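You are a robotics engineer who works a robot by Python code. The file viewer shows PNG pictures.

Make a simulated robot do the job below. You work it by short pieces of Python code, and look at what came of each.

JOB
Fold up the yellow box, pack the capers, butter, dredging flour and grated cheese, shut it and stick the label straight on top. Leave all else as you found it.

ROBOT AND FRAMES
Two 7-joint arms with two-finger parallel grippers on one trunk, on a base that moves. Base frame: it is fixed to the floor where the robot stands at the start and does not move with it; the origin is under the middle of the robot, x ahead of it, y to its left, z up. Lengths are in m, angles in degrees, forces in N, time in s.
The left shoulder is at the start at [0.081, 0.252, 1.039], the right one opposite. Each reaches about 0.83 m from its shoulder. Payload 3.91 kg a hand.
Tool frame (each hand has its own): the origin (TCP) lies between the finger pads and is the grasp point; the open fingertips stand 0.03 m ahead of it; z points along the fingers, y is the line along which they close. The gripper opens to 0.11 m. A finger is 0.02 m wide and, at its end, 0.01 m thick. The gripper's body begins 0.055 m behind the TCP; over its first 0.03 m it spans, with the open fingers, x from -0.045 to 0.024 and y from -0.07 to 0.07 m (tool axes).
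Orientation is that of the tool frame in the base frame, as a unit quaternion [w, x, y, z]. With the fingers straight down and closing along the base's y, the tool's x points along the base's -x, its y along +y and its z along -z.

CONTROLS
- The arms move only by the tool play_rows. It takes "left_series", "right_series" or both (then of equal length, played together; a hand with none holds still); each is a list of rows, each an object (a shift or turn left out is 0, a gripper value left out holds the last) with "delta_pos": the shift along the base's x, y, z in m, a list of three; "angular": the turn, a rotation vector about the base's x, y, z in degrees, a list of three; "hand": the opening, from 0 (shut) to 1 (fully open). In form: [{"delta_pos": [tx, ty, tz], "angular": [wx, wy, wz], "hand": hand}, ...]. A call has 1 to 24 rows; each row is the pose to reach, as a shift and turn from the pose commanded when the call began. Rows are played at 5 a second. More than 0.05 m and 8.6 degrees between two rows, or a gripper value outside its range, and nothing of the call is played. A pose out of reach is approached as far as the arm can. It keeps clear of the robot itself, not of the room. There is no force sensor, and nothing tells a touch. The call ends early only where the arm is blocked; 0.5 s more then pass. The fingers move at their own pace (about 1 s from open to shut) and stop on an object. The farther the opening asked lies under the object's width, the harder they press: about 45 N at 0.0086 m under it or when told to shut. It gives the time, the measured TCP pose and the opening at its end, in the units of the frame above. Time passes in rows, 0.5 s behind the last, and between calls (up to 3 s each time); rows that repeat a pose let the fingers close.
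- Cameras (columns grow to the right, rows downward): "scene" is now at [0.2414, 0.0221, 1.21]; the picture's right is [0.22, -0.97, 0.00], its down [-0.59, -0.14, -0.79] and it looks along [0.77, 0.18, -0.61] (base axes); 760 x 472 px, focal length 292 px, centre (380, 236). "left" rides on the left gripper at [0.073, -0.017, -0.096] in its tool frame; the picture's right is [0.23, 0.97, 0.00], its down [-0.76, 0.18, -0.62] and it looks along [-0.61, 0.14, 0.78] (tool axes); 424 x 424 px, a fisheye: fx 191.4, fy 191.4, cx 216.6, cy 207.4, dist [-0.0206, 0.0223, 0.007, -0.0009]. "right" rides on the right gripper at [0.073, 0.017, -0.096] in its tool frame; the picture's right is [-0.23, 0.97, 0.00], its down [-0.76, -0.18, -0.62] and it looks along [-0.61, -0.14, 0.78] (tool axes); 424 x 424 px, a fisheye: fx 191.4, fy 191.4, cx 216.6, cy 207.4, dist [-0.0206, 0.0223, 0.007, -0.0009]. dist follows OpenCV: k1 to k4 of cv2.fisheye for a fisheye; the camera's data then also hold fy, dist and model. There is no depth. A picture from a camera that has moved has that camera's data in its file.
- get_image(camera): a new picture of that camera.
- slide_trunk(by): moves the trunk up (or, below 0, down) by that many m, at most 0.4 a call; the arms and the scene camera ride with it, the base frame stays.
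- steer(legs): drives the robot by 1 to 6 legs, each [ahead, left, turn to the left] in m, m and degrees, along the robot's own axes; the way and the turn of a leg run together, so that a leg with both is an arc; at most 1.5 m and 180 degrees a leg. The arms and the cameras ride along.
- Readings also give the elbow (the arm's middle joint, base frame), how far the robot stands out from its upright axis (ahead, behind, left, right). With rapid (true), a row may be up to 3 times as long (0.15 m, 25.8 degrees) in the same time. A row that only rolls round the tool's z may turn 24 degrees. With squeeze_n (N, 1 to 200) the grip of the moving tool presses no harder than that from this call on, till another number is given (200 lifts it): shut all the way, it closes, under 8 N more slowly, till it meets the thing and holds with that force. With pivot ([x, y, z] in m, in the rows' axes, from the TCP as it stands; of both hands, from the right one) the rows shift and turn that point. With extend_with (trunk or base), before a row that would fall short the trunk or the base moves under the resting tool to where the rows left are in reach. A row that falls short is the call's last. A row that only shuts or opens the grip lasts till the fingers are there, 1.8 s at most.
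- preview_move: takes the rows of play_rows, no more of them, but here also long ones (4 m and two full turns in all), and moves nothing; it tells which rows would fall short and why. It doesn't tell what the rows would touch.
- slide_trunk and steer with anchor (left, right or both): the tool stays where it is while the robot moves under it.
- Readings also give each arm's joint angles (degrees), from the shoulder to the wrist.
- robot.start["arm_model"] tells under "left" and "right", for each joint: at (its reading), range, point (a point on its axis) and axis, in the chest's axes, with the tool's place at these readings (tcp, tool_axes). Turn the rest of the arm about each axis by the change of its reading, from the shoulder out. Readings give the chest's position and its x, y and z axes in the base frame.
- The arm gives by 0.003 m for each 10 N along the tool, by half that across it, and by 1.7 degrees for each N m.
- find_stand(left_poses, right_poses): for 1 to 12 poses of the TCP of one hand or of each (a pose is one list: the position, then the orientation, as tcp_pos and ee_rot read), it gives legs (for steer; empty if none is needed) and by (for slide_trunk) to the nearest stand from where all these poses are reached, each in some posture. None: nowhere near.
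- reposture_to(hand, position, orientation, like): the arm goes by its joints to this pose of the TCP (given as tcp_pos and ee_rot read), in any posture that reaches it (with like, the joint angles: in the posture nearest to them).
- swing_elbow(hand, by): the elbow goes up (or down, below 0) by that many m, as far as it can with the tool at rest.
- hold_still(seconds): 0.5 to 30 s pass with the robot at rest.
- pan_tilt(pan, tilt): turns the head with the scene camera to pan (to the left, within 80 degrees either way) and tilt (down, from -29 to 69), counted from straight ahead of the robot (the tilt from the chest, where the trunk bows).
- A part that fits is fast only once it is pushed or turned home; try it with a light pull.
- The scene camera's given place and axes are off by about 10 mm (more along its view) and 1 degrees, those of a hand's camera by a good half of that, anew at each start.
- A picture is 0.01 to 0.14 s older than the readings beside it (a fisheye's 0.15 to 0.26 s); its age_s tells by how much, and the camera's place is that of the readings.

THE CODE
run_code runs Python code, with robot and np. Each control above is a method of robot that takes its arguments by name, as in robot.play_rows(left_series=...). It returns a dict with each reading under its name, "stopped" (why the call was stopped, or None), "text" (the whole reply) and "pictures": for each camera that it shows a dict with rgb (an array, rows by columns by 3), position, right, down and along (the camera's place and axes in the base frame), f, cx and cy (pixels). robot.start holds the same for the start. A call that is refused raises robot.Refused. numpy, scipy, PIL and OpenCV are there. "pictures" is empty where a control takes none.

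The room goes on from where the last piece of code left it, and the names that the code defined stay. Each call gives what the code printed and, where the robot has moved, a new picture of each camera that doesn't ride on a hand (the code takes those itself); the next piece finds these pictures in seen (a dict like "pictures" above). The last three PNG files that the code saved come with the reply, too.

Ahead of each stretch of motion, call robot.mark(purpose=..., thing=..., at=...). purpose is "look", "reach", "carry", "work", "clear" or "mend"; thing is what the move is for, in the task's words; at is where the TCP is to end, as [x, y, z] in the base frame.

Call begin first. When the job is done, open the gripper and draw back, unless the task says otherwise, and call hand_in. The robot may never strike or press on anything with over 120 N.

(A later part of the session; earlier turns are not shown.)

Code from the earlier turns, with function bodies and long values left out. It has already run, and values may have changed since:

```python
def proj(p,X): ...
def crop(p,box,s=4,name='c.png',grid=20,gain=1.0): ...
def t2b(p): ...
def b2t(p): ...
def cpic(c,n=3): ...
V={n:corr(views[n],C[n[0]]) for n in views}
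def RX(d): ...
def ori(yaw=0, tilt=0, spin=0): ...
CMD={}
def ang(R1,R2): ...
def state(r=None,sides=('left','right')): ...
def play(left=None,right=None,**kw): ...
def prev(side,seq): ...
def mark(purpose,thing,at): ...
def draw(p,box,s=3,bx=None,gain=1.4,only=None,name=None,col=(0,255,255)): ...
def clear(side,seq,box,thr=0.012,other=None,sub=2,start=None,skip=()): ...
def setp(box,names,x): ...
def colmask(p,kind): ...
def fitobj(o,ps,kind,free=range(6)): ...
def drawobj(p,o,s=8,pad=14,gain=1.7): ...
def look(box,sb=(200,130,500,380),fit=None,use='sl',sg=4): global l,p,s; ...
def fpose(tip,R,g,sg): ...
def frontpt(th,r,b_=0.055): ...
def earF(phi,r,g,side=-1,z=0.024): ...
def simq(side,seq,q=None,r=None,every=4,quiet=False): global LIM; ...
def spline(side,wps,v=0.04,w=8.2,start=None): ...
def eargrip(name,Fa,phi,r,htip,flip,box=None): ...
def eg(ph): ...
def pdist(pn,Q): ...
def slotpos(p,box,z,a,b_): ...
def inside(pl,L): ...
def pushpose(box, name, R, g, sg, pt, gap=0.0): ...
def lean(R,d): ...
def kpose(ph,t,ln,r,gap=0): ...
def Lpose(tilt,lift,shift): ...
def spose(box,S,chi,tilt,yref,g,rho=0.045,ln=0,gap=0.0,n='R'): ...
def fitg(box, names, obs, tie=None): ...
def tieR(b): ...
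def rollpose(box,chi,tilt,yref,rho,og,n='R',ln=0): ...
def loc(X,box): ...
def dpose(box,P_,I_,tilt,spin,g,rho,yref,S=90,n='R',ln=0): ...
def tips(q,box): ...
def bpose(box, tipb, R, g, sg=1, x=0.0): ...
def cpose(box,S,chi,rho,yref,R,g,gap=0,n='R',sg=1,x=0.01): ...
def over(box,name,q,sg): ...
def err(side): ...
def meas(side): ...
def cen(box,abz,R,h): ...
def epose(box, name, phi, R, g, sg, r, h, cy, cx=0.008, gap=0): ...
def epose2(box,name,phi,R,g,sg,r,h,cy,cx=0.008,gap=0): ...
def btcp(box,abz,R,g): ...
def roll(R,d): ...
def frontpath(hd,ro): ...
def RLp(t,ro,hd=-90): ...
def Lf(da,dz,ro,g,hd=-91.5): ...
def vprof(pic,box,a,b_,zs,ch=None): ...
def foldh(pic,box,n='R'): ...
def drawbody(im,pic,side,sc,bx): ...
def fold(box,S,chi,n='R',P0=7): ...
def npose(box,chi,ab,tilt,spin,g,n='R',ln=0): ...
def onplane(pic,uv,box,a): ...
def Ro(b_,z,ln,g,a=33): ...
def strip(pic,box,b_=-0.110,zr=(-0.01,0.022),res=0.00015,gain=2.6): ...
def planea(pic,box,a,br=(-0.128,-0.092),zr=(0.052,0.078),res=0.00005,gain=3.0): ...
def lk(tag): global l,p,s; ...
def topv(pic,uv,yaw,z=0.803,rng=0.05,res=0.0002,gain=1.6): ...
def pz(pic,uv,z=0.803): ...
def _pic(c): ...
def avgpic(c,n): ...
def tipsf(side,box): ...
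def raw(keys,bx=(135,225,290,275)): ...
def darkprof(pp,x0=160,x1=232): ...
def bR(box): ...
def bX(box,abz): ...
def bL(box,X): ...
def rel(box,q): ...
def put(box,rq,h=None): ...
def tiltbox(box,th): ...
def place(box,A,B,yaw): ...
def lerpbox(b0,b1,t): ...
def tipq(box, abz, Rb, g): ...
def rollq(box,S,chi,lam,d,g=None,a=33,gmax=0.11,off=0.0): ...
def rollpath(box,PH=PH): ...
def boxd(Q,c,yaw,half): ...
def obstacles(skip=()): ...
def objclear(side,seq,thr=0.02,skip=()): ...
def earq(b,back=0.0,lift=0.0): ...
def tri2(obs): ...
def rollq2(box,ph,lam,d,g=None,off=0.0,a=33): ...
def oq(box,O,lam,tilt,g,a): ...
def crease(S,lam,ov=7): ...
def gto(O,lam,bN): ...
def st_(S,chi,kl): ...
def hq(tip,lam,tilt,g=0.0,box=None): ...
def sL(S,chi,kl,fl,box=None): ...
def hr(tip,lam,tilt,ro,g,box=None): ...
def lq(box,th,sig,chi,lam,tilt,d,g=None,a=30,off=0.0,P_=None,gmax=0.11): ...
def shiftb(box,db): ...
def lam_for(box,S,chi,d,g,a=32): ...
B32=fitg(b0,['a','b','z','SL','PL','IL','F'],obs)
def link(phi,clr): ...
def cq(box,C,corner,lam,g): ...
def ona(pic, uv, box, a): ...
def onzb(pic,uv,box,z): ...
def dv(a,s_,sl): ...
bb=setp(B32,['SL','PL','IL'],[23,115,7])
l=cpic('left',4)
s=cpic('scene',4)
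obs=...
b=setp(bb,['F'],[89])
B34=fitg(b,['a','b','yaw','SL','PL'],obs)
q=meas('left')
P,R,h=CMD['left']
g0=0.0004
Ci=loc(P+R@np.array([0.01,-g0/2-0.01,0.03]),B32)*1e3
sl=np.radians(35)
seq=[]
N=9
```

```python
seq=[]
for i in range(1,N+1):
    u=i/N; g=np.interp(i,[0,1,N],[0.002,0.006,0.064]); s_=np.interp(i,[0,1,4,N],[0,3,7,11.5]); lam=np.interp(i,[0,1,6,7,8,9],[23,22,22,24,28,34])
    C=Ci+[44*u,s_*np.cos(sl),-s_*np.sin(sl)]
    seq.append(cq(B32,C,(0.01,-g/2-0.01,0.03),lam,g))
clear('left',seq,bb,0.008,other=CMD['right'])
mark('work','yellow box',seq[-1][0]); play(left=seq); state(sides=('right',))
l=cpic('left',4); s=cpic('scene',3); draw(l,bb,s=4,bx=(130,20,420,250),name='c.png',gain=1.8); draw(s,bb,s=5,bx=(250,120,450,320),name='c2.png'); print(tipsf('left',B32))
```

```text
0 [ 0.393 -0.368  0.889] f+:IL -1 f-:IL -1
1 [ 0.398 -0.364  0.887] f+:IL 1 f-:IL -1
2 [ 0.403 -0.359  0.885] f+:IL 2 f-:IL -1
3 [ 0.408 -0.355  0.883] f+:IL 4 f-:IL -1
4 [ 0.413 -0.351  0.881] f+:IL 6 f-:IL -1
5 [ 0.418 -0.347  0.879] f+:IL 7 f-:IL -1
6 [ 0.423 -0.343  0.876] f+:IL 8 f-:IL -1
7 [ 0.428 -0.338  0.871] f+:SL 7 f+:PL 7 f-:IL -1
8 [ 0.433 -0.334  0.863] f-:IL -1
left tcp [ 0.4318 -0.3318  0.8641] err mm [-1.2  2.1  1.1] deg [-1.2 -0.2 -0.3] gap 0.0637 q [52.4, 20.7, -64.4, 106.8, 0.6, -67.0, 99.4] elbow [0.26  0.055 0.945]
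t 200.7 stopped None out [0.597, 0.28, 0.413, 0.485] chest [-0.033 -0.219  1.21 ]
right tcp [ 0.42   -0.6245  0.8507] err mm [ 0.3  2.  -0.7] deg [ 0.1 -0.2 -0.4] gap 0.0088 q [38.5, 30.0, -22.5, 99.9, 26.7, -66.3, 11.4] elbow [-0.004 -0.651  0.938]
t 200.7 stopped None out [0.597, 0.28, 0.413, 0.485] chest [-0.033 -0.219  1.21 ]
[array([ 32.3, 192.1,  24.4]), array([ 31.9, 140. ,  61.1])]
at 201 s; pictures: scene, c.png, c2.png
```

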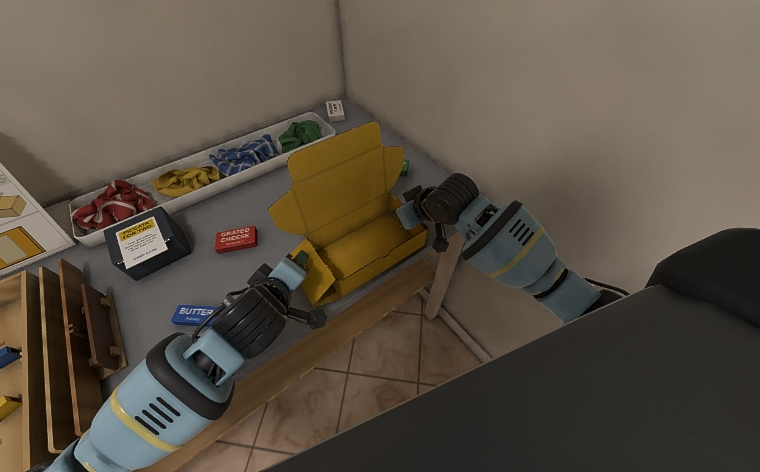

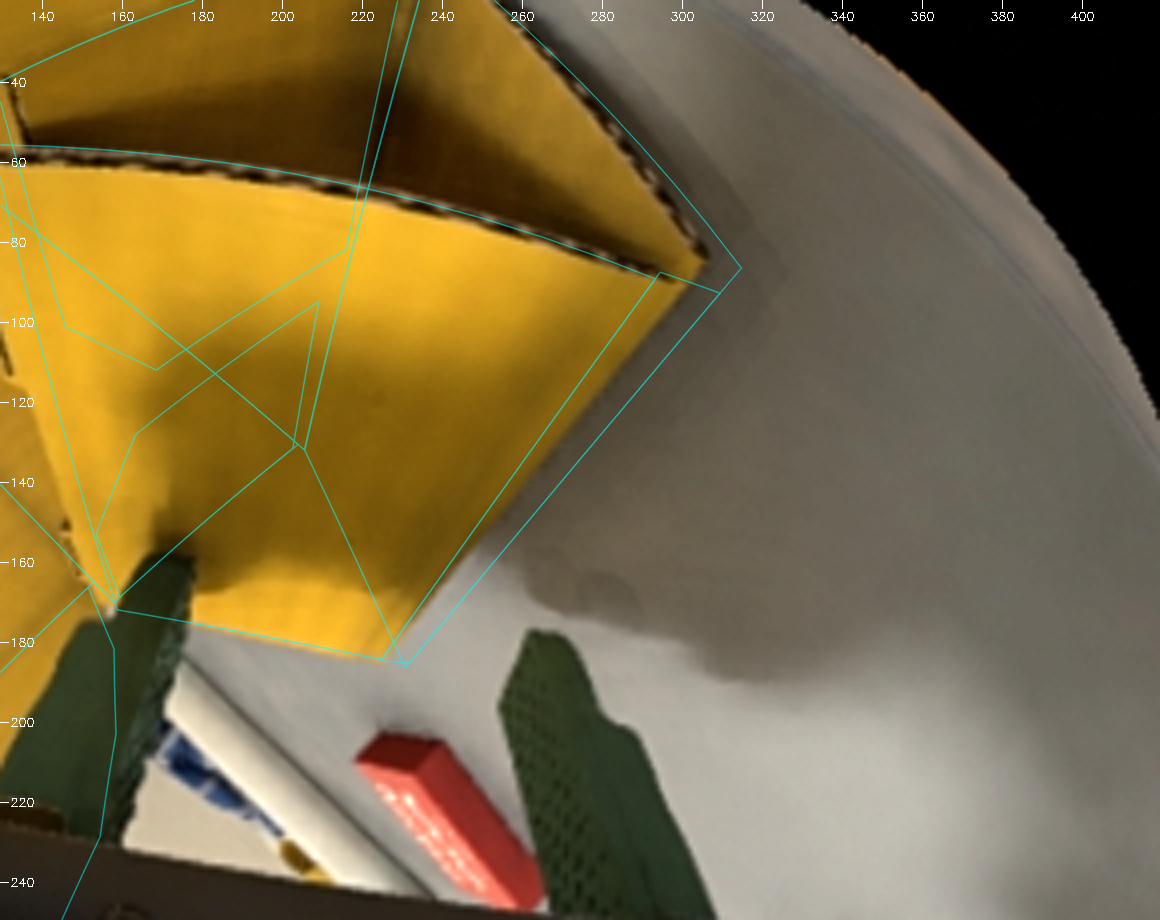

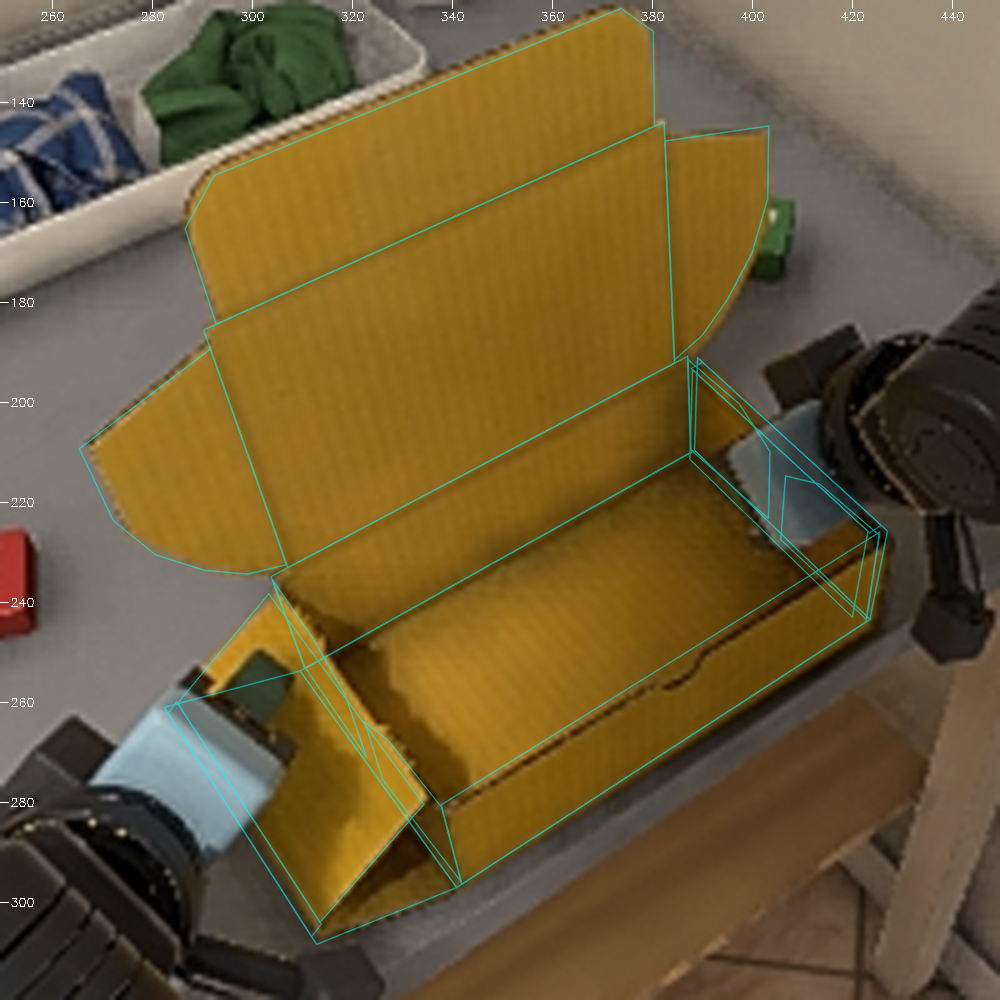

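```python
crop(l,(90,0,330,200),s=5,name='c.png',gain=1.5)
for nm,uv,a in [('Sfar',(306,85),-68),('Istart',(299,91),-63),('hingeback',(226,184),66),('Eback',(157,172),63)]:
    print(nm,ona(l,uv,B32,a))
q=meas('left'); g=q[2]*0.11
for y in (-g/2-0.01,-g/2,g/2,g/2+0.01): print(np.round(loc(q[0]+q[1]@np.array([0.01,y,0.03]),B32)*1e3,1), np.round(proj(l,t2b(q[0]+q[1]@np.array([0.01,y,0.03]))),1))
```

```text
Sfar [-68.  173.8  29.7]
Istart [-63.  173.   28.7]
hingeback [ 66.  171.5  28.2]
Eback [ 63.  117.6  68.4]
[ 24.2 128.2  61.5] [[166.6 156.8]]
[ 24.2 136.3  55.8] [[179.6 159. ]]
[ 24.7 188.4  19.1] [[260.3 176.1]]
[ 24.7 196.6  13.3] [[271.6 178.9]]
at 201 s; pictures: c.png
```

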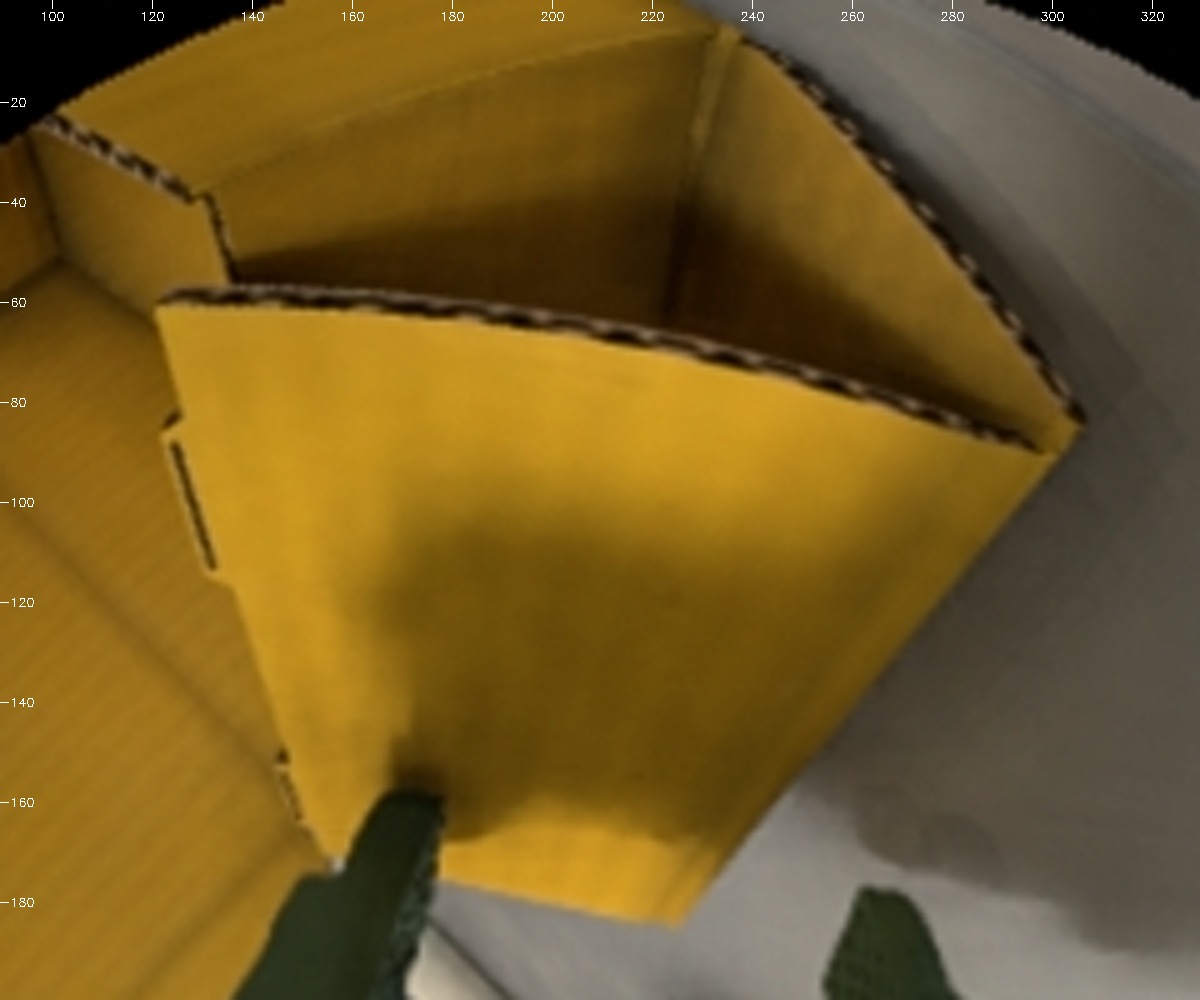

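```python
for nm,uv,a in [('Efront',(122,59.5),-63),('Efront',(122,59.5),-61),('Ftop',(129.5,39),-68),('Ftop',(129.5,39),-66),('Fbot',(232,6),-68),('Sfar',(306,85),-66),('tab',(123,86),-45),('tab',(132,115),-25)]:
    print(nm,ona(l,uv,B32,a))
for uv in [(131,40),(133.5,48),(136,56)]: print('ear top',onzb(l,uv,B32,65))
for uv in [(232,6),(227,35),(223,63)]: print('ear bot',onzb(l,uv,B32,2.5))
print(np.round(loc(b2t(l['position']),B32)*1e3))
crop(s,(290,225,360,315),s=11,name='c.png',gain=1.6)
```

```text
Efront [-63.  119.2  70. ]
Efront [-61.  116.3  68.8]
Ftop [-68.  115.9  63.8]
Ftop [-66.  112.5  62.1]
Fbot [-68.  113.9   3. ]
Sfar [-66.  173.4  26.3]
tab [-45.  113.3  70.4]
tab [-25.  115.4  71.4]
ear top [-69.4 119.5  65. ]
ear top [-66.1 120.3  65. ]
ear top [-62.6 121.2  65. ]
ear bot [-67.8 113.5   2.5]
ear bot [-48.9 115.3   2.5]
ear bot [-27.4 117.7   2.5]
[-107.  182.   96.]
at 201 s; pictures: c.png
```

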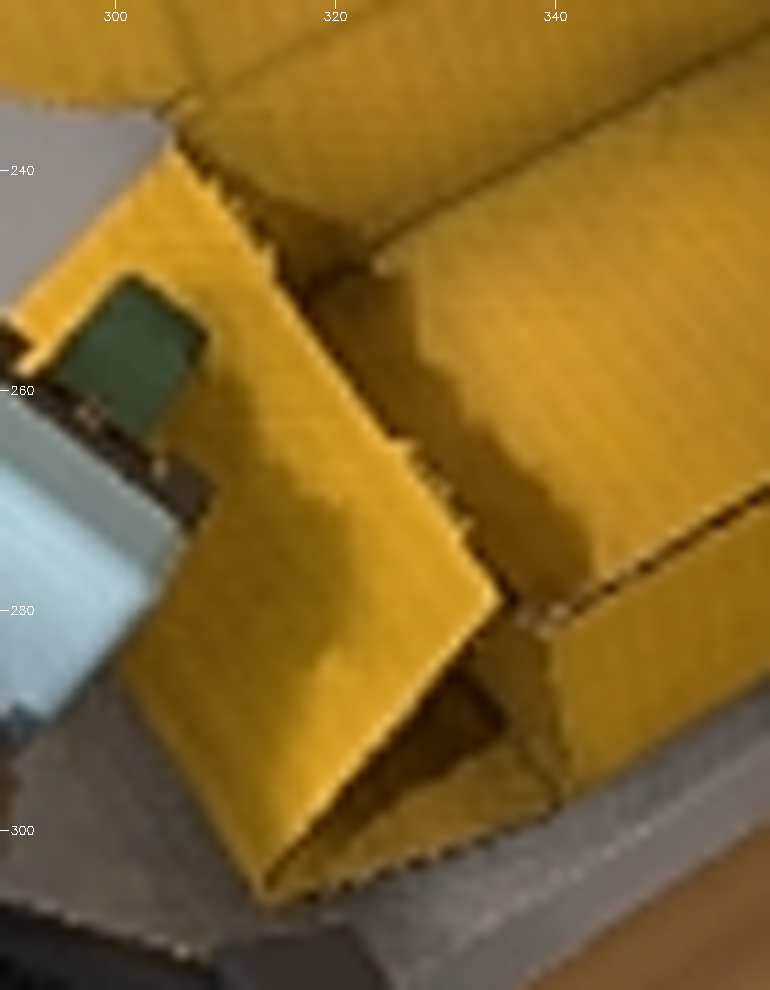

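```python
O_=np.array([115.0,0]); LH=65.0; OFFL=np.array([0,1.5,2.0])
def rq(phi,slope,lam,d=46.1,extra=0.0,a=24.5,off=0.7):
    H_=O_+LH*np.array([np.cos(np.radians(phi)),np.sin(np.radians(phi))])
    if slope is None: v=np.array([113,67.5])-H_; slope=np.degrees(np.arctan2(v[1],-v[0]))
    t=np.array([-np.cos(np.radians(slope)),np.sin(np.radians(slope))]); n=np.array([t[1],-t[0]]); C=H_+d*t+off*n
    y=np.array([np.cos(np.radians(lam)),-np.sin(np.radians(lam))]); zz=np.array([y[1],-y[0]])
    g=(H_-C)@y+1.6; reach=(C-H_)@zz
    ns=np.array([np.sin(np.radians(phi)),-np.cos(np.radians(phi))])
    if reach>0: g=max(g,((H_-C)@ns+1.3)/(y@ns))
    g=(g+extra)*1e-3
    return cq(B32,np.array([a,*C])-OFFL,(0.01,-g/2,0.03),lam,g),setp(B32,['SL','PL','IL'],[phi,180-slope-phi-5,5]),slope,reach
R_=[rq(26.2,34.5,40,extra=10),rq(26.2,33.5,47,extra=4),rq(27,None,48,extra=0),rq(31,None,48),rq(36,None,47),rq(42,None,46),rq(48,None,45)]
seq=[r[0] for r in R_]; bxs=[r[1] for r in R_]
for r in R_: print(round(r[2],1),round(r[3],1),round(r[0][2]*110,1),tips(r[0],B32))
print(ang(CMD['left'][1],seq[0][1]))
clear('left',seq,bxs,0.01,other=CMD['right'],skip=('IL','PL','SL')); objclear('left',seq,0.02); prev('left',seq)
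```

```text
34.5 3.7 57.6 [array([ 32., 182.,  21.]), array([ 32., 138.,  58.])]
33.5 10.1 50.6 [array([ 32., 173.,  20.]), array([ 32., 138.,  57.])]
32.4 11.7 46.2 [array([ 32., 169.,  23.]), array([ 32., 138.,  57.])]
30.5 13.2 45.8 [array([ 32., 165.,  26.]), array([ 32., 135.,  60.])]
28.2 14.2 45.5 [array([ 32., 162.,  30.]), array([ 32., 130.,  63.])]
25.5 15.5 45.0 [array([ 32., 156.,  34.]), array([ 32., 125.,  66.])]
22.9 16.7 45.1 [array([ 32., 151.,  37.]), array([ 32., 119.,  69.])]
5.999999999999992
2 [ 0.432 -0.341  0.858] f-:KL 10
3 [ 0.432 -0.344  0.861] f-:KL 7
4 [ 0.431 -0.348  0.865] f-:KL 5
5 [ 0.431 -0.354  0.869] f-:KL 4
6 [ 0.431 -0.36   0.872] f-:KL 2
every row is in reach
at 201 s; pictures: scene
```

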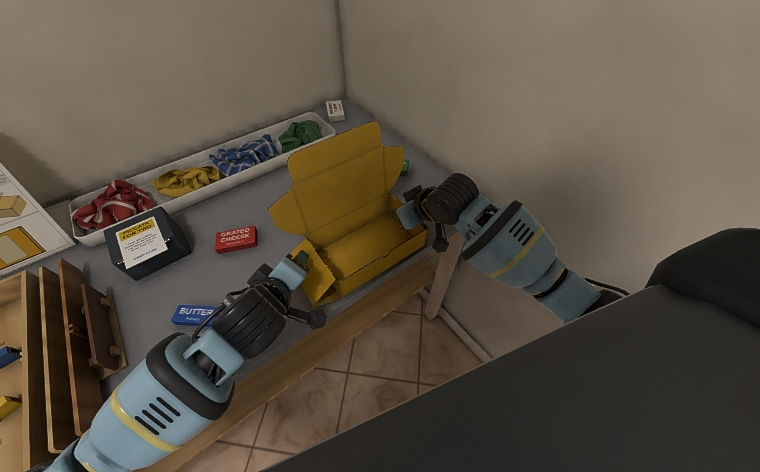

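```python
mark('work','yellow box',seq[-1][0]); play(left=seq); state(sides=('right',))
l=cpic('left',4); s=cpic('scene',3); draw(l,bxs[-1],s=4,bx=(100,0,390,230),name='c.png',gain=1.6); draw(s,bxs[-1],s=5,bx=(250,120,450,320),name='c2.png'); print(tipsf('left',B32))
```

```text
left tcp [ 0.4313 -0.3572  0.8742] err mm [0.1 2.3 1.8] deg [-0.9 -0.4  0.1] gap 0.046 q [49.7, 18.5, -62.0, 105.0, -3.2, -58.2, 105.0] elbow [0.246 0.047 0.931]
t 202.5 stopped None out [0.597, 0.28, 0.401, 0.485] chest [-0.033 -0.219  1.21 ]
right tcp [ 0.4203 -0.6244  0.8504] err mm [ 0.5  2.  -1. ] deg [ 0.1 -0.2 -0.5] gap 0.0088 q [38.5, 30.0, -22.5, 99.9, 26.8, -66.3, 11.3] elbow [-0.004 -0.654  0.937]
t 202.5 stopped None out [0.597, 0.28, 0.401, 0.485] chest [-0.033 -0.219  1.21 ]
[array([ 32.5, 153.4,  39.2]), array([ 32.3, 121.4,  72.2])]
at 203 s; pictures: scene, c.png, c2.png
```

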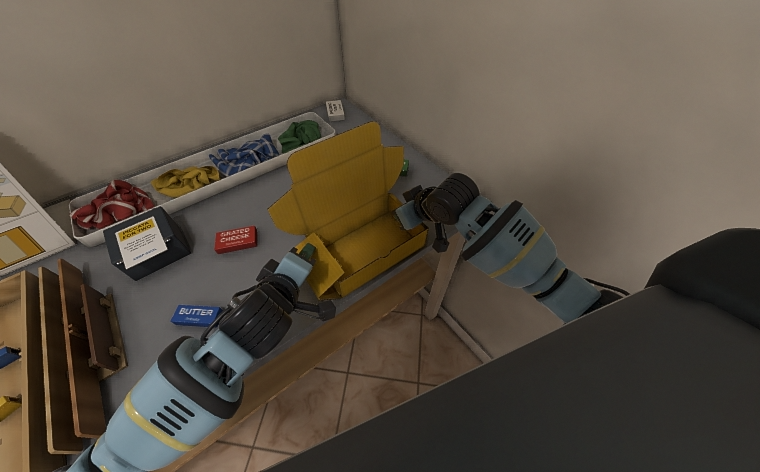

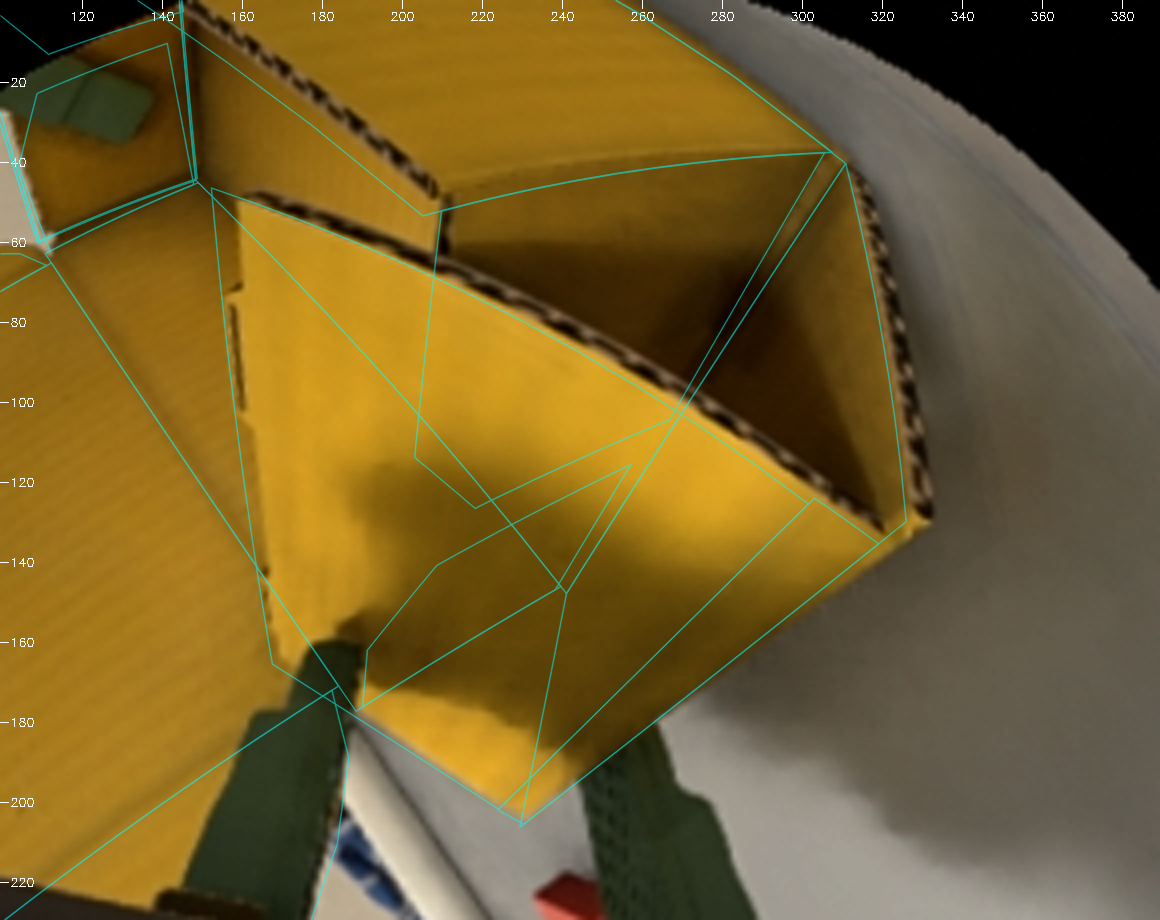

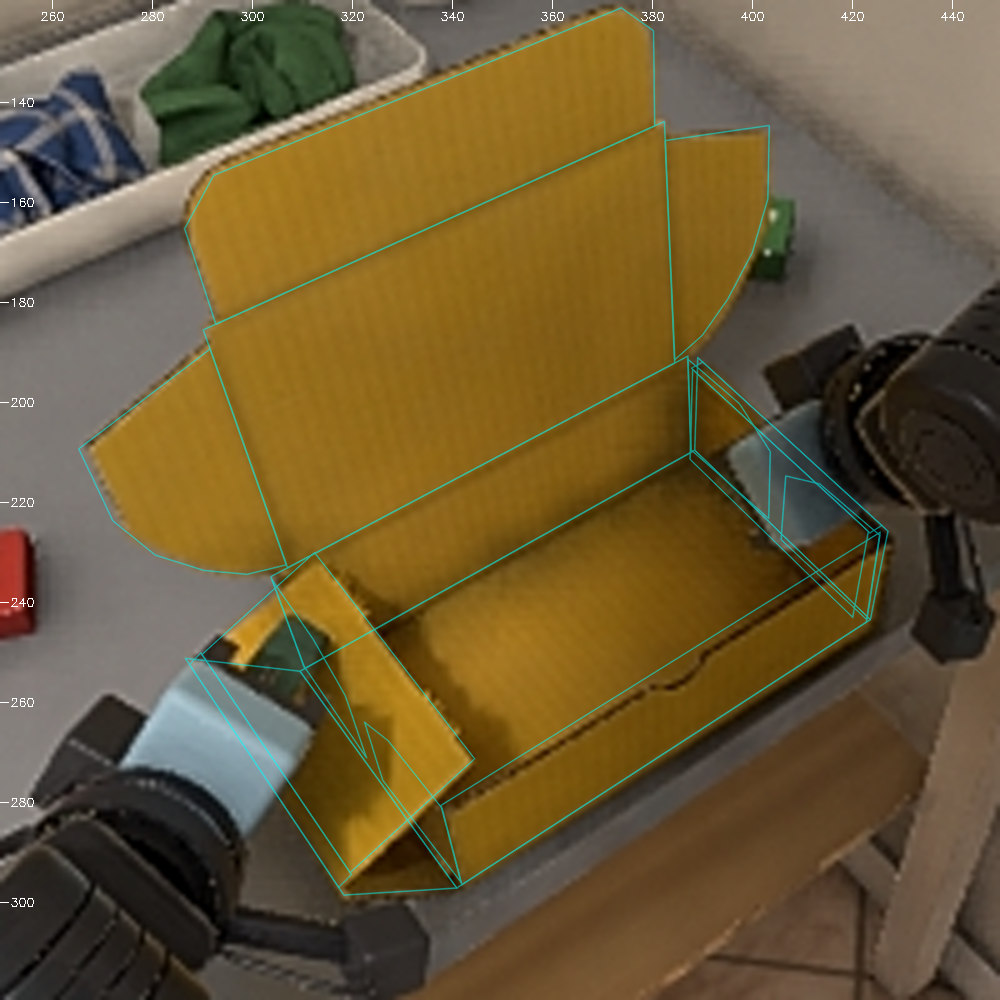

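```python
def bq(beta,lam,d=40,J=(109.7,66.5),bo=116.8,a=24.5):
    t=np.array([-np.cos(np.radians(beta)),-np.sin(np.radians(beta))]); n=np.array([t[1],-t[0]]); C=np.array(J)+d*t+0.7*n
    g=(bo-C[0])/np.cos(np.radians(lam))*1e-3
    return cq(B32,np.array([a,*C])-OFFL,(0.01,-g/2,0.03),lam,g),setp(B32,['SL','PL','IL'],[90,90,beta])
R_=[rq(56,20.5,44),rq(65,17,42),rq(74,12,40),rq(82,6,38),bq(2,35,bo=117.8),bq(13,31),bq(24,26),bq(35,21),bq(46,16)]
seq=[r[0] for r in R_]; bxs=[r[1] for r in R_]
for r in R_: print(round(r[0][2]*110,1),tips(r[0],B32))
clear('left',seq,bxs,0.01,other=CMD['right'],skip=('IL','PL','SL')); objclear('left',seq,0.02); prev('left',seq)
```

```text
47.0 [array([ 32., 145.,  41.]), array([ 32., 111.,  73.])]
49.2 [array([ 32., 138.,  43.]), array([ 32., 101.,  76.])]
51.8 [array([ 32., 130.,  42.]), array([32., 91., 76.])]
54.7 [array([ 32., 124.,  39.]), array([32., 81., 73.])]
58.7 [array([ 32., 120.,  35.]), array([32., 72., 69.])]
53.9 [array([ 32., 119.,  34.]), array([32., 72., 62.])]
48.9 [array([ 32., 118.,  33.]), array([32., 74., 55.])]
43.1 [array([ 32., 118.,  33.]), array([32., 77., 48.])]
36.8 [array([ 32., 117.,  32.]), array([32., 82., 42.])]
0 [ 0.431 -0.367  0.876] f-:KL 4
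3 [ 0.43  -0.395  0.877] f+:KL 4
4 [ 0.43  -0.402  0.874] f+:KL 0
5 [ 0.43  -0.404  0.87 ] f+:KL -1
6 [ 0.43  -0.405  0.867] f+:KL -1
7 [ 0.43  -0.405  0.865] f+:KL -1
8 [ 0.43  -0.405  0.862] f+:FL 9 f+:KL -1
every row is in reach
at 203 s; pictures: scene
```

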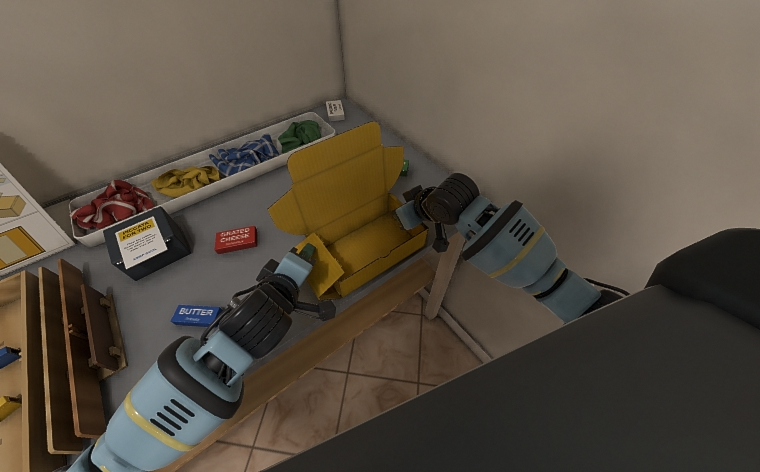

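```python
mark('work','yellow box',seq[-1][0]); play(left=seq); state(sides=('right',))
l=cpic('left',4); s=cpic('scene',3); draw(l,bxs[-1],s=3,bx=(60,0,390,260),name='c.png',gain=1.8); draw(s,bxs[-1],s=5,bx=(250,120,450,320),name='c2.png'); print(tipsf('left',B32))
```

```text
left tcp [ 0.4293 -0.4055  0.8646] err mm [-0.8 -0.1  2.5] deg [-0.9 -0.5  0. ] gap 0.0359 q [61.3, 2.9, -69.1, 89.4, 1.4, -83.3, 90.7] elbow [ 0.274 -0.055  0.964]
t 204.8 stopped None out [0.597, 0.28, 0.318, 0.486] chest [-0.033 -0.22   1.21 ]
right tcp [ 0.4199 -0.6251  0.8505] err mm [ 0.2  1.3 -0.9] deg [ 0.2 -0.3 -0.2] gap 0.0088 q [38.5, 30.1, -22.4, 99.9, 26.9, -66.3, 11.2] elbow [-0.004 -0.654  0.937]
t 204.8 stopped None out [0.597, 0.28, 0.318, 0.486] chest [-0.033 -0.22   1.21 ]
[array([ 31.6, 116.1,  34.9]), array([31.5, 81.8, 45.3])]
at 205 s; pictures: scene, c.png, c2.png
```

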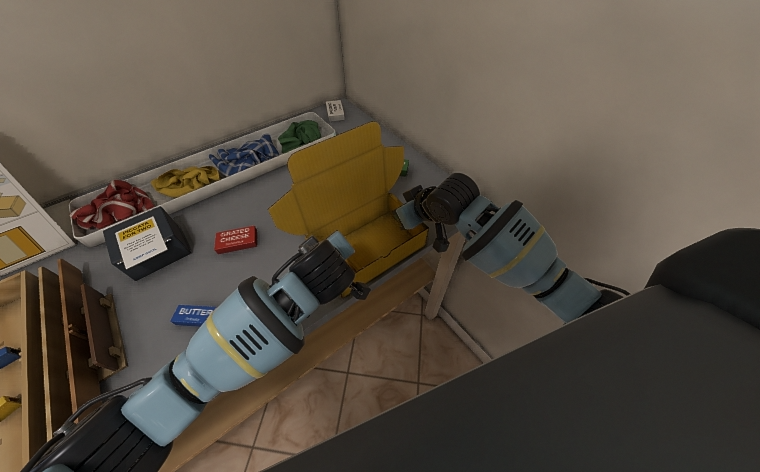

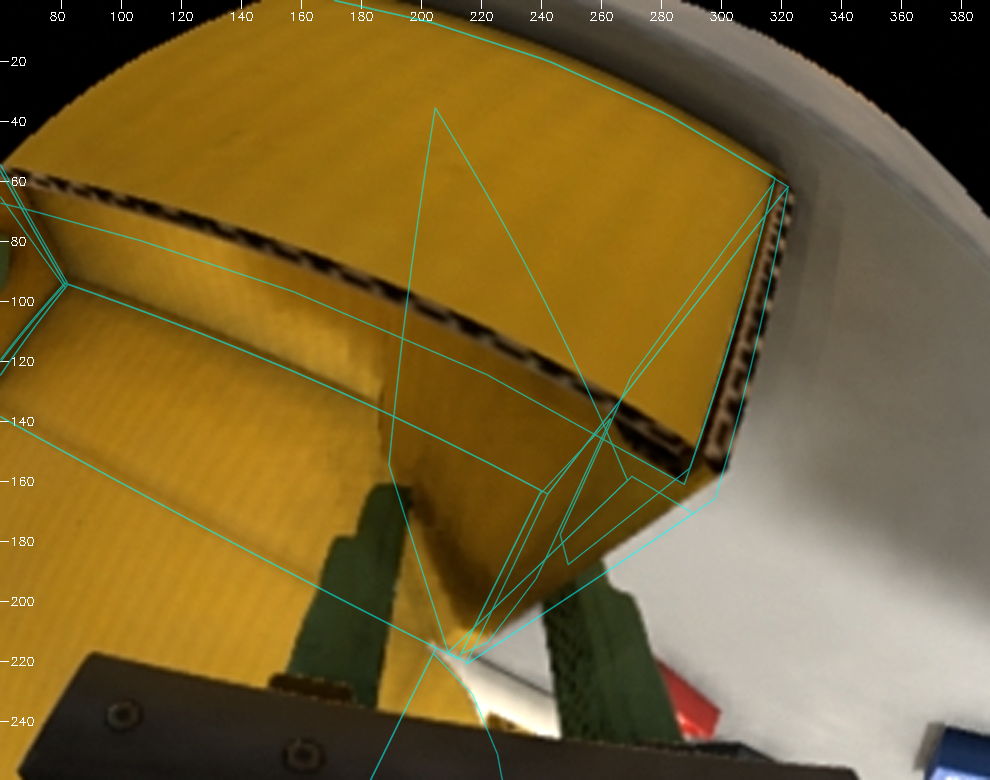

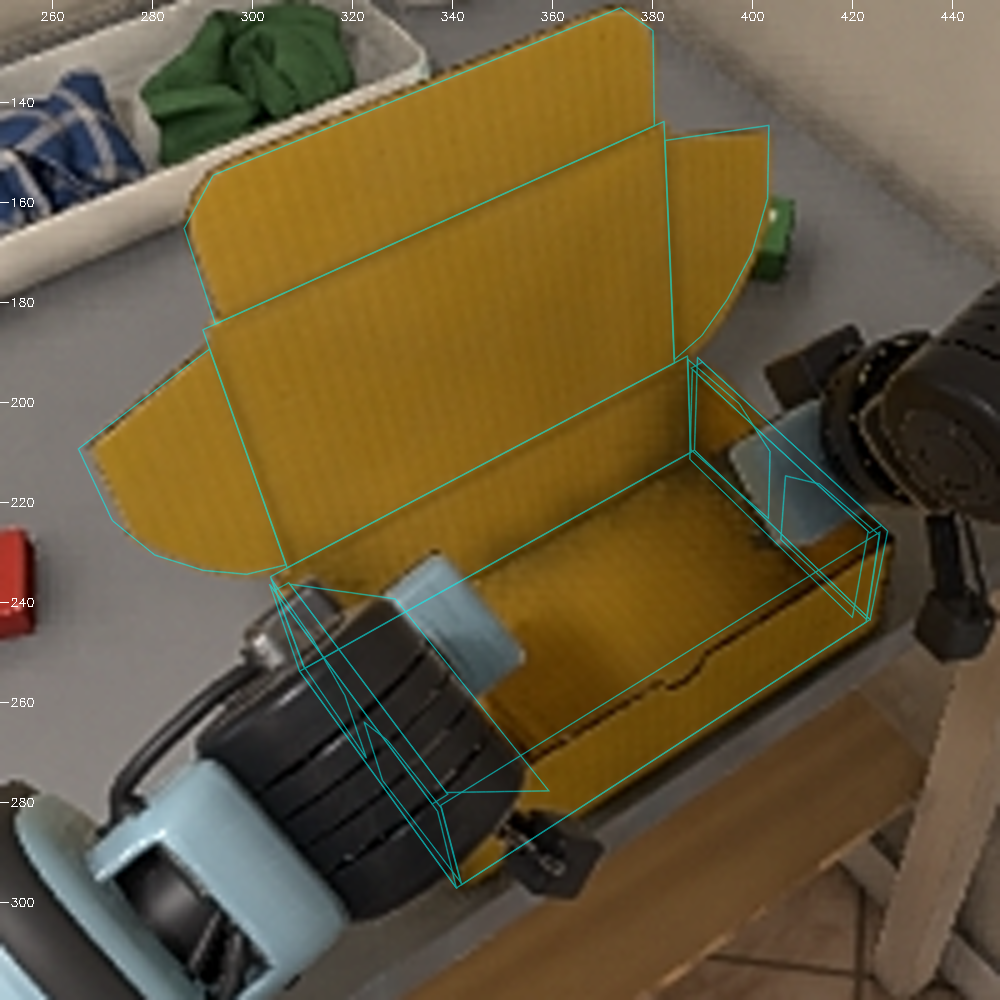

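```python
def kq(b_,z_,g,lam,a=32): return tipq(B32,(a,b_,z_),RX(-lam)@ori(0,40,0),g*1e-3)
seq=[bq(57,10,bo=117.5)[0],bq(67,5,bo=117.8)[0],kq(109,27,17,1),kq(111.5,20,14,-3)]
b35=setp(B32,['SL','PL','IL','KL','FL','F'],[90,80,95,90,90,89])
for q in seq: print(round(q[2]*110,1),tips(q,B32))
clear('left',seq,b35,0.008,other=CMD['right'],skip=('IL','SL','KL','FL')); prev('left',seq)
mark('work','yellow box',seq[-1][0]); play(left=seq); state(sides=('right',))
l=cpic('left',4); s=cpic('scene',3); draw(l,None,s=6,bx=(140,70,320,240),name='c.png',gain=2.4); draw(s,b35,s=5,bx=(250,120,450,320),name='c2.png'); print(tipsf('left',B32)); V['l35']=l
```

```text
30.6 [array([ 32., 117.,  32.]), array([32., 87., 38.])]
24.5 [array([ 32., 117.,  32.]), array([32., 92., 34.])]
17.0 [array([ 32., 117.,  27.]), array([ 32., 101.,  27.])]
14.0 [array([ 32., 118.,  20.]), array([ 32., 105.,  20.])]
0 [ 0.43  -0.405  0.86 ] f+:PL 6
1 [ 0.43  -0.404  0.859] f+:PL 3
2 [ 0.43  -0.402  0.853] f+:PL 1 f-:PL 6
3 [ 0.43  -0.401  0.846] body:PL 1 f+:PL -1 f-:PL 5
every row is in reach
left tcp [ 0.4299 -0.4063  0.8613] err mm [-0.2 -5.5 15.7] deg [-3.3 -1.5 -0.8] gap 0.0188 q [66.2, -2.8, -73.7, 80.4, 3.2, -93.2, 83.5] elbow [ 0.28  -0.089  0.987]
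t 206.1 stopped None out [0.596, 0.28, 0.31, 0.485] chest [-0.034 -0.219  1.211]
right tcp [ 0.4192 -0.6236  0.8506] err mm [-0.5  2.9 -0.8] deg [ 0.2 -0.2 -0.4] gap 0.0088 q [38.5, 30.0, -22.5, 99.6, 26.7, -66.2, 11.3] elbow [-0.005 -0.652  0.934]
t 206.1 stopped None out [0.596, 0.28, 0.31, 0.485] chest [-0.034 -0.219  1.211]
[array([ 32.7, 113.8,  36.1]), array([32.4, 95. , 36.2])]
at 206 s; pictures: scene, c.png, c2.png
```

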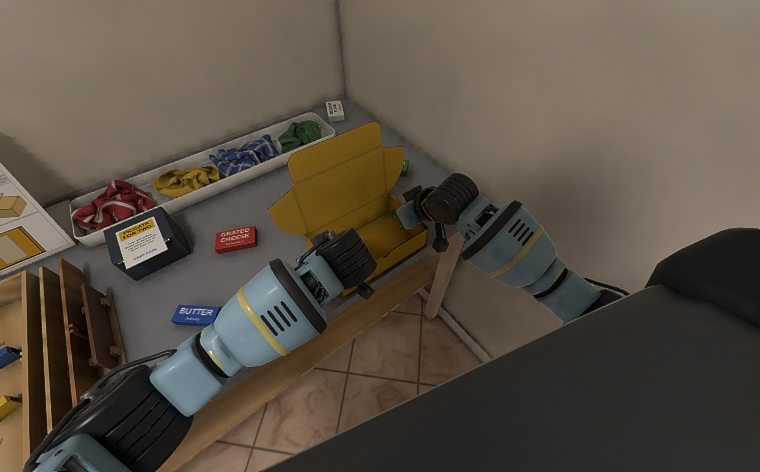

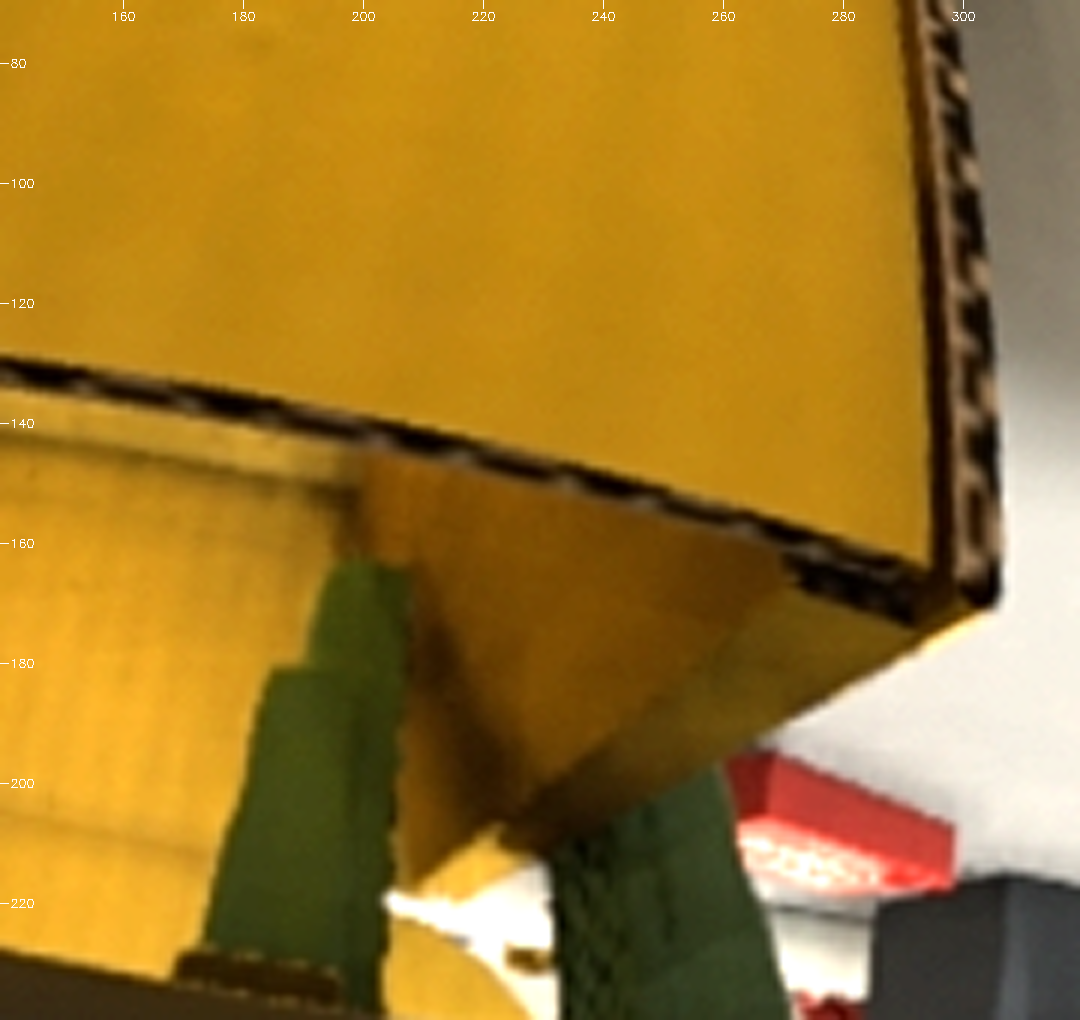

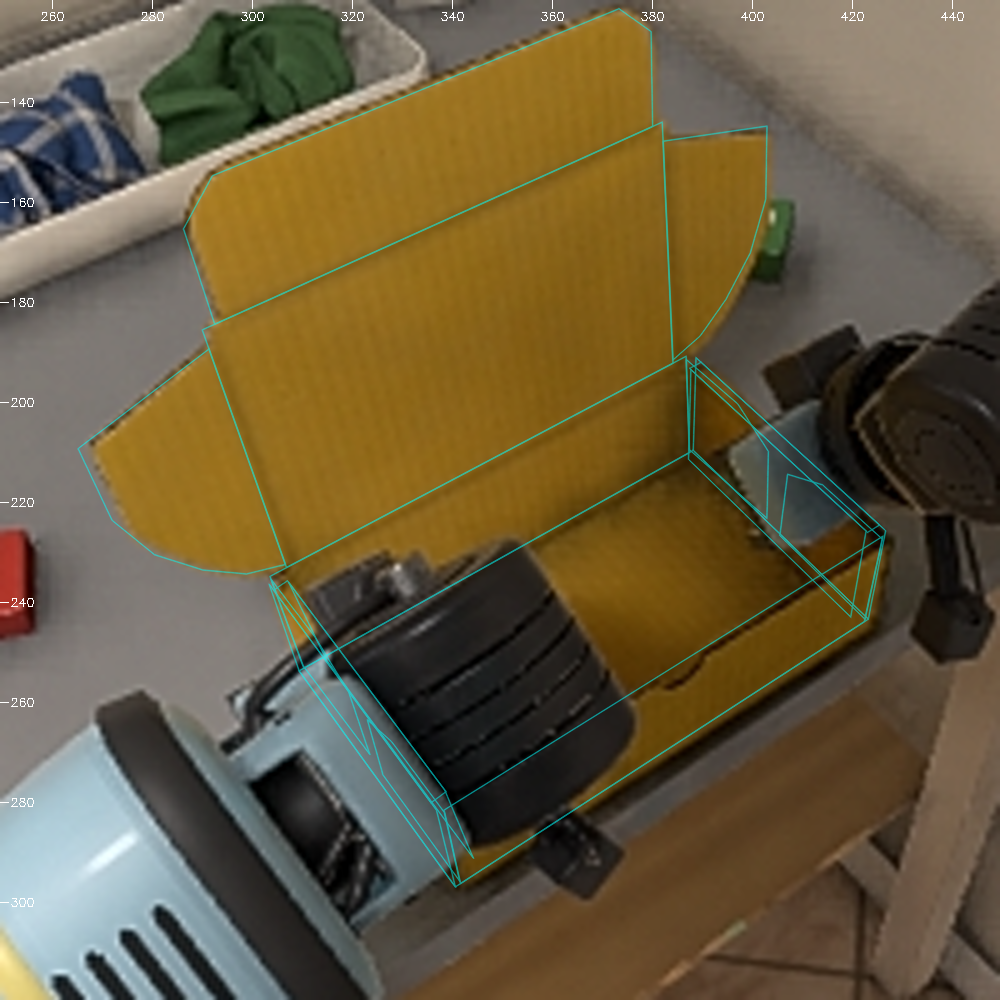

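```python
l=cpic('left',8); V['l35']=l
im=np.clip((l['rgb']/255.)**0.6*1.7,0,1); l2=dict(l); l2['rgb']=(im*255).astype(np.uint8)
crop(l2,(180,130,320,230),s=8,name='c.png',gain=1.0)
print('cam',np.round(loc(b2t(l['position']),B32)*1e3))
for nm,uv,a in [('Stop',(302,169),-68),('Stop',(302,169),-70),('Ftop',(293,165),-69),('spine0',(292,172),-64),('spine1',(271,165),-64),('Iback',(223,207),64),('Pback',(232,211),64),('footback',(198,155),63)]:
    print(nm,ona(l,uv,B32,a))
q=meas('left'); g=q[2]*0.11
for y in (-g/2-0.01,-g/2,g/2,g/2+0.01): print(np.round(loc(q[0]+q[1]@np.array([0.01,y,0.03]),B32)*1e3,1), np.round(proj(l,t2b(q[0]+q[1]@np.array([0.01,y,0.03]))),1))
draw(l,b35,s=3,bx=(100,0,400,260),name='c2.png',gain=2.2)
```

```text
cam [-109.   89.   87.]
Stop [-68.  116.2  63.9]
Stop [-70.  114.9  65. ]
Ftop [-69.  112.7  64.1]
spine0 [-64.  115.3  63.7]
spine1 [-64.  108.4  63.4]
Iback [ 64.  117.7  52. ]
Pback [ 64.  126.8  54.1]
footback [63.  85.   5.7]
[24.8 85.1 29.6] [[195.3 161.7]]
[24.9 95.1 29.6] [[208.2 164.3]]
[ 25.2 113.9  29.5] [[232.2 169.4]]
[ 25.3 123.9  29.4] [[244.5 172.3]]
at 206 s; pictures: c.png, c2.png
```

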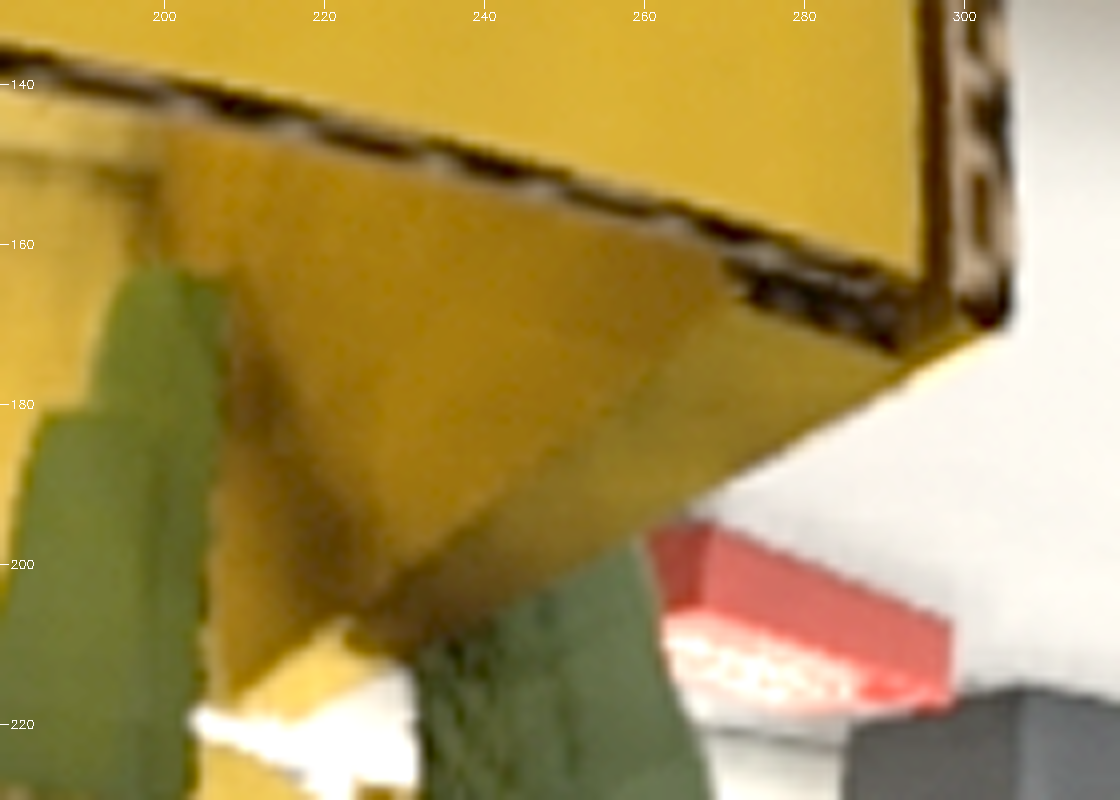

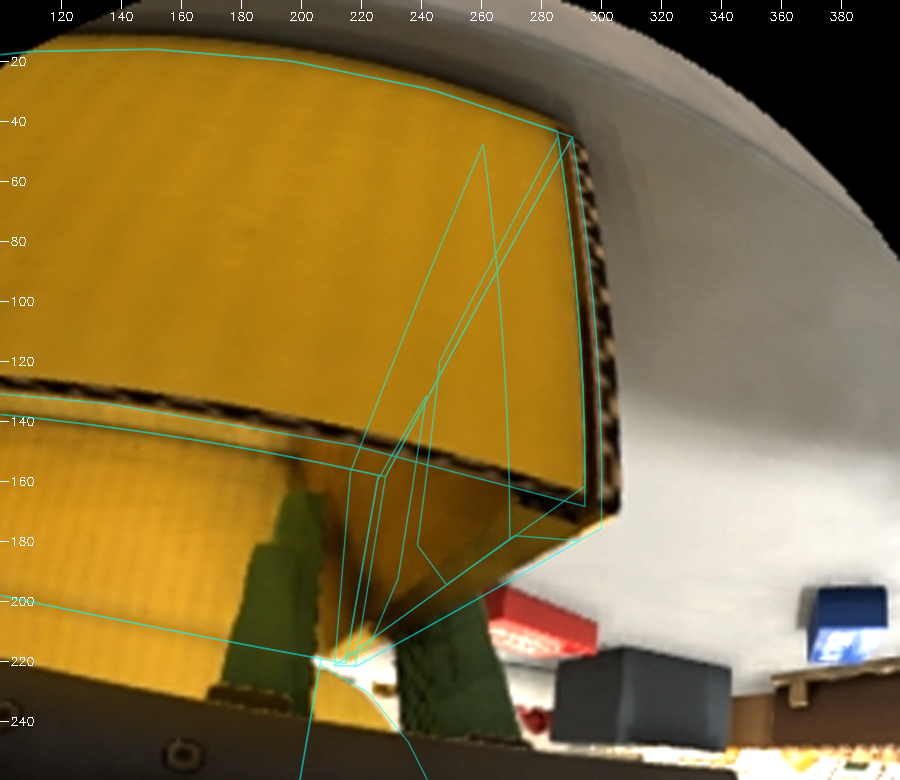

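```python
def oo(bo,zo,g,lam,a=32):   # by the outer pad's tip centre
    y=np.array([np.cos(np.radians(lam)),-np.sin(np.radians(lam))]); c=np.array([bo,zo])-y*g/2; return kq(c[0],c[1],g,lam,a)
seq=[oo(119,26,22,-4),oo(120.5,25,29,-7),oo(121.5,24.5,35,-9),oo(121.5,24.5,30,-9),oo(121.5,25,25,-9),oo(121.5,25,20,-9),oo(121.5,25,16,-9)]
for q in seq: print(round(q[2]*110,1),tips(q,B32))
clear('left',seq,b35,0.008,other=CMD['right'],skip=('IL','SL','KL','FL'))
mark('mend','yellow box',seq[-1][0]); play(left=seq); state(sides=('right',))
def gam(l,k=1.7):
    im=np.clip((l['rgb']/255.)**0.6*k,0,1); l2=dict(l); l2['rgb']=(im*255).astype(np.uint8); return l2
l=cpic('left',6); V['l36']=l; crop(gam(l),(170,90,340,240),s=6,name='c.png'); print(tipsf('left',B32))
```

```text
22.0 [array([ 32., 119.,  26.]), array([32., 97., 24.])]
29.0 [array([ 32., 121.,  25.]), array([32., 92., 21.])]
35.0 [array([ 32., 122.,  24.]), array([32., 87., 19.])]
30.0 [array([ 32., 122.,  24.]), array([32., 92., 20.])]
25.0 [array([ 32., 121.,  25.]), array([32., 97., 21.])]
20.0 [array([ 32., 122.,  25.]), array([ 32., 102.,  22.])]
16.0 [array([ 32., 122.,  25.]), array([ 32., 106.,  22.])]
0 [ 0.43  -0.405  0.851] body:PL 4 f+:PL -1
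1 [ 0.43  -0.408  0.849] body:PL 5 f+:PL -1
2 [ 0.43  -0.41   0.847] body:PL 4 f+:PL -1
3 [ 0.43  -0.408  0.848] body:PL 4 f+:PL -1
4 [ 0.43  -0.406  0.848] body:PL 4 f+:PL -1
5 [ 0.43  -0.403  0.849] body:PL 5 f+:PL -1
6 [ 0.43  -0.401  0.849] body:PL 4 f+:PL -1
left tcp [ 0.4304 -0.4012  0.8522] err mm [ 0.3 -0.1  3.1] deg [-2.8 -0.5 -1.2] gap 0.0185 q [67.0, -5.0, -75.0, 76.2, 3.7, -96.0, 80.3] elbow [ 0.277 -0.104  0.991]
t 207.8 stopped None out [0.597, 0.28, 0.311, 0.485] chest [-0.032 -0.219  1.21 ]
right tcp [ 0.4202 -0.6238  0.8494] err mm [ 0.4  2.6 -2. ] deg [ 0.1 -0.4 -0.1] gap 0.0088 q [38.6, 30.0, -22.6, 100.0, 27.0, -66.2, 11.1] elbow [-0.005 -0.652  0.934]
t 207.8 stopped None out [0.597, 0.28, 0.311, 0.485] chest [-0.032 -0.219  1.21 ]
[array([ 32.8, 121.2,  27.9]), array([ 32.4, 102.8,  25.9])]
at 208 s; pictures: scene, c.png
```

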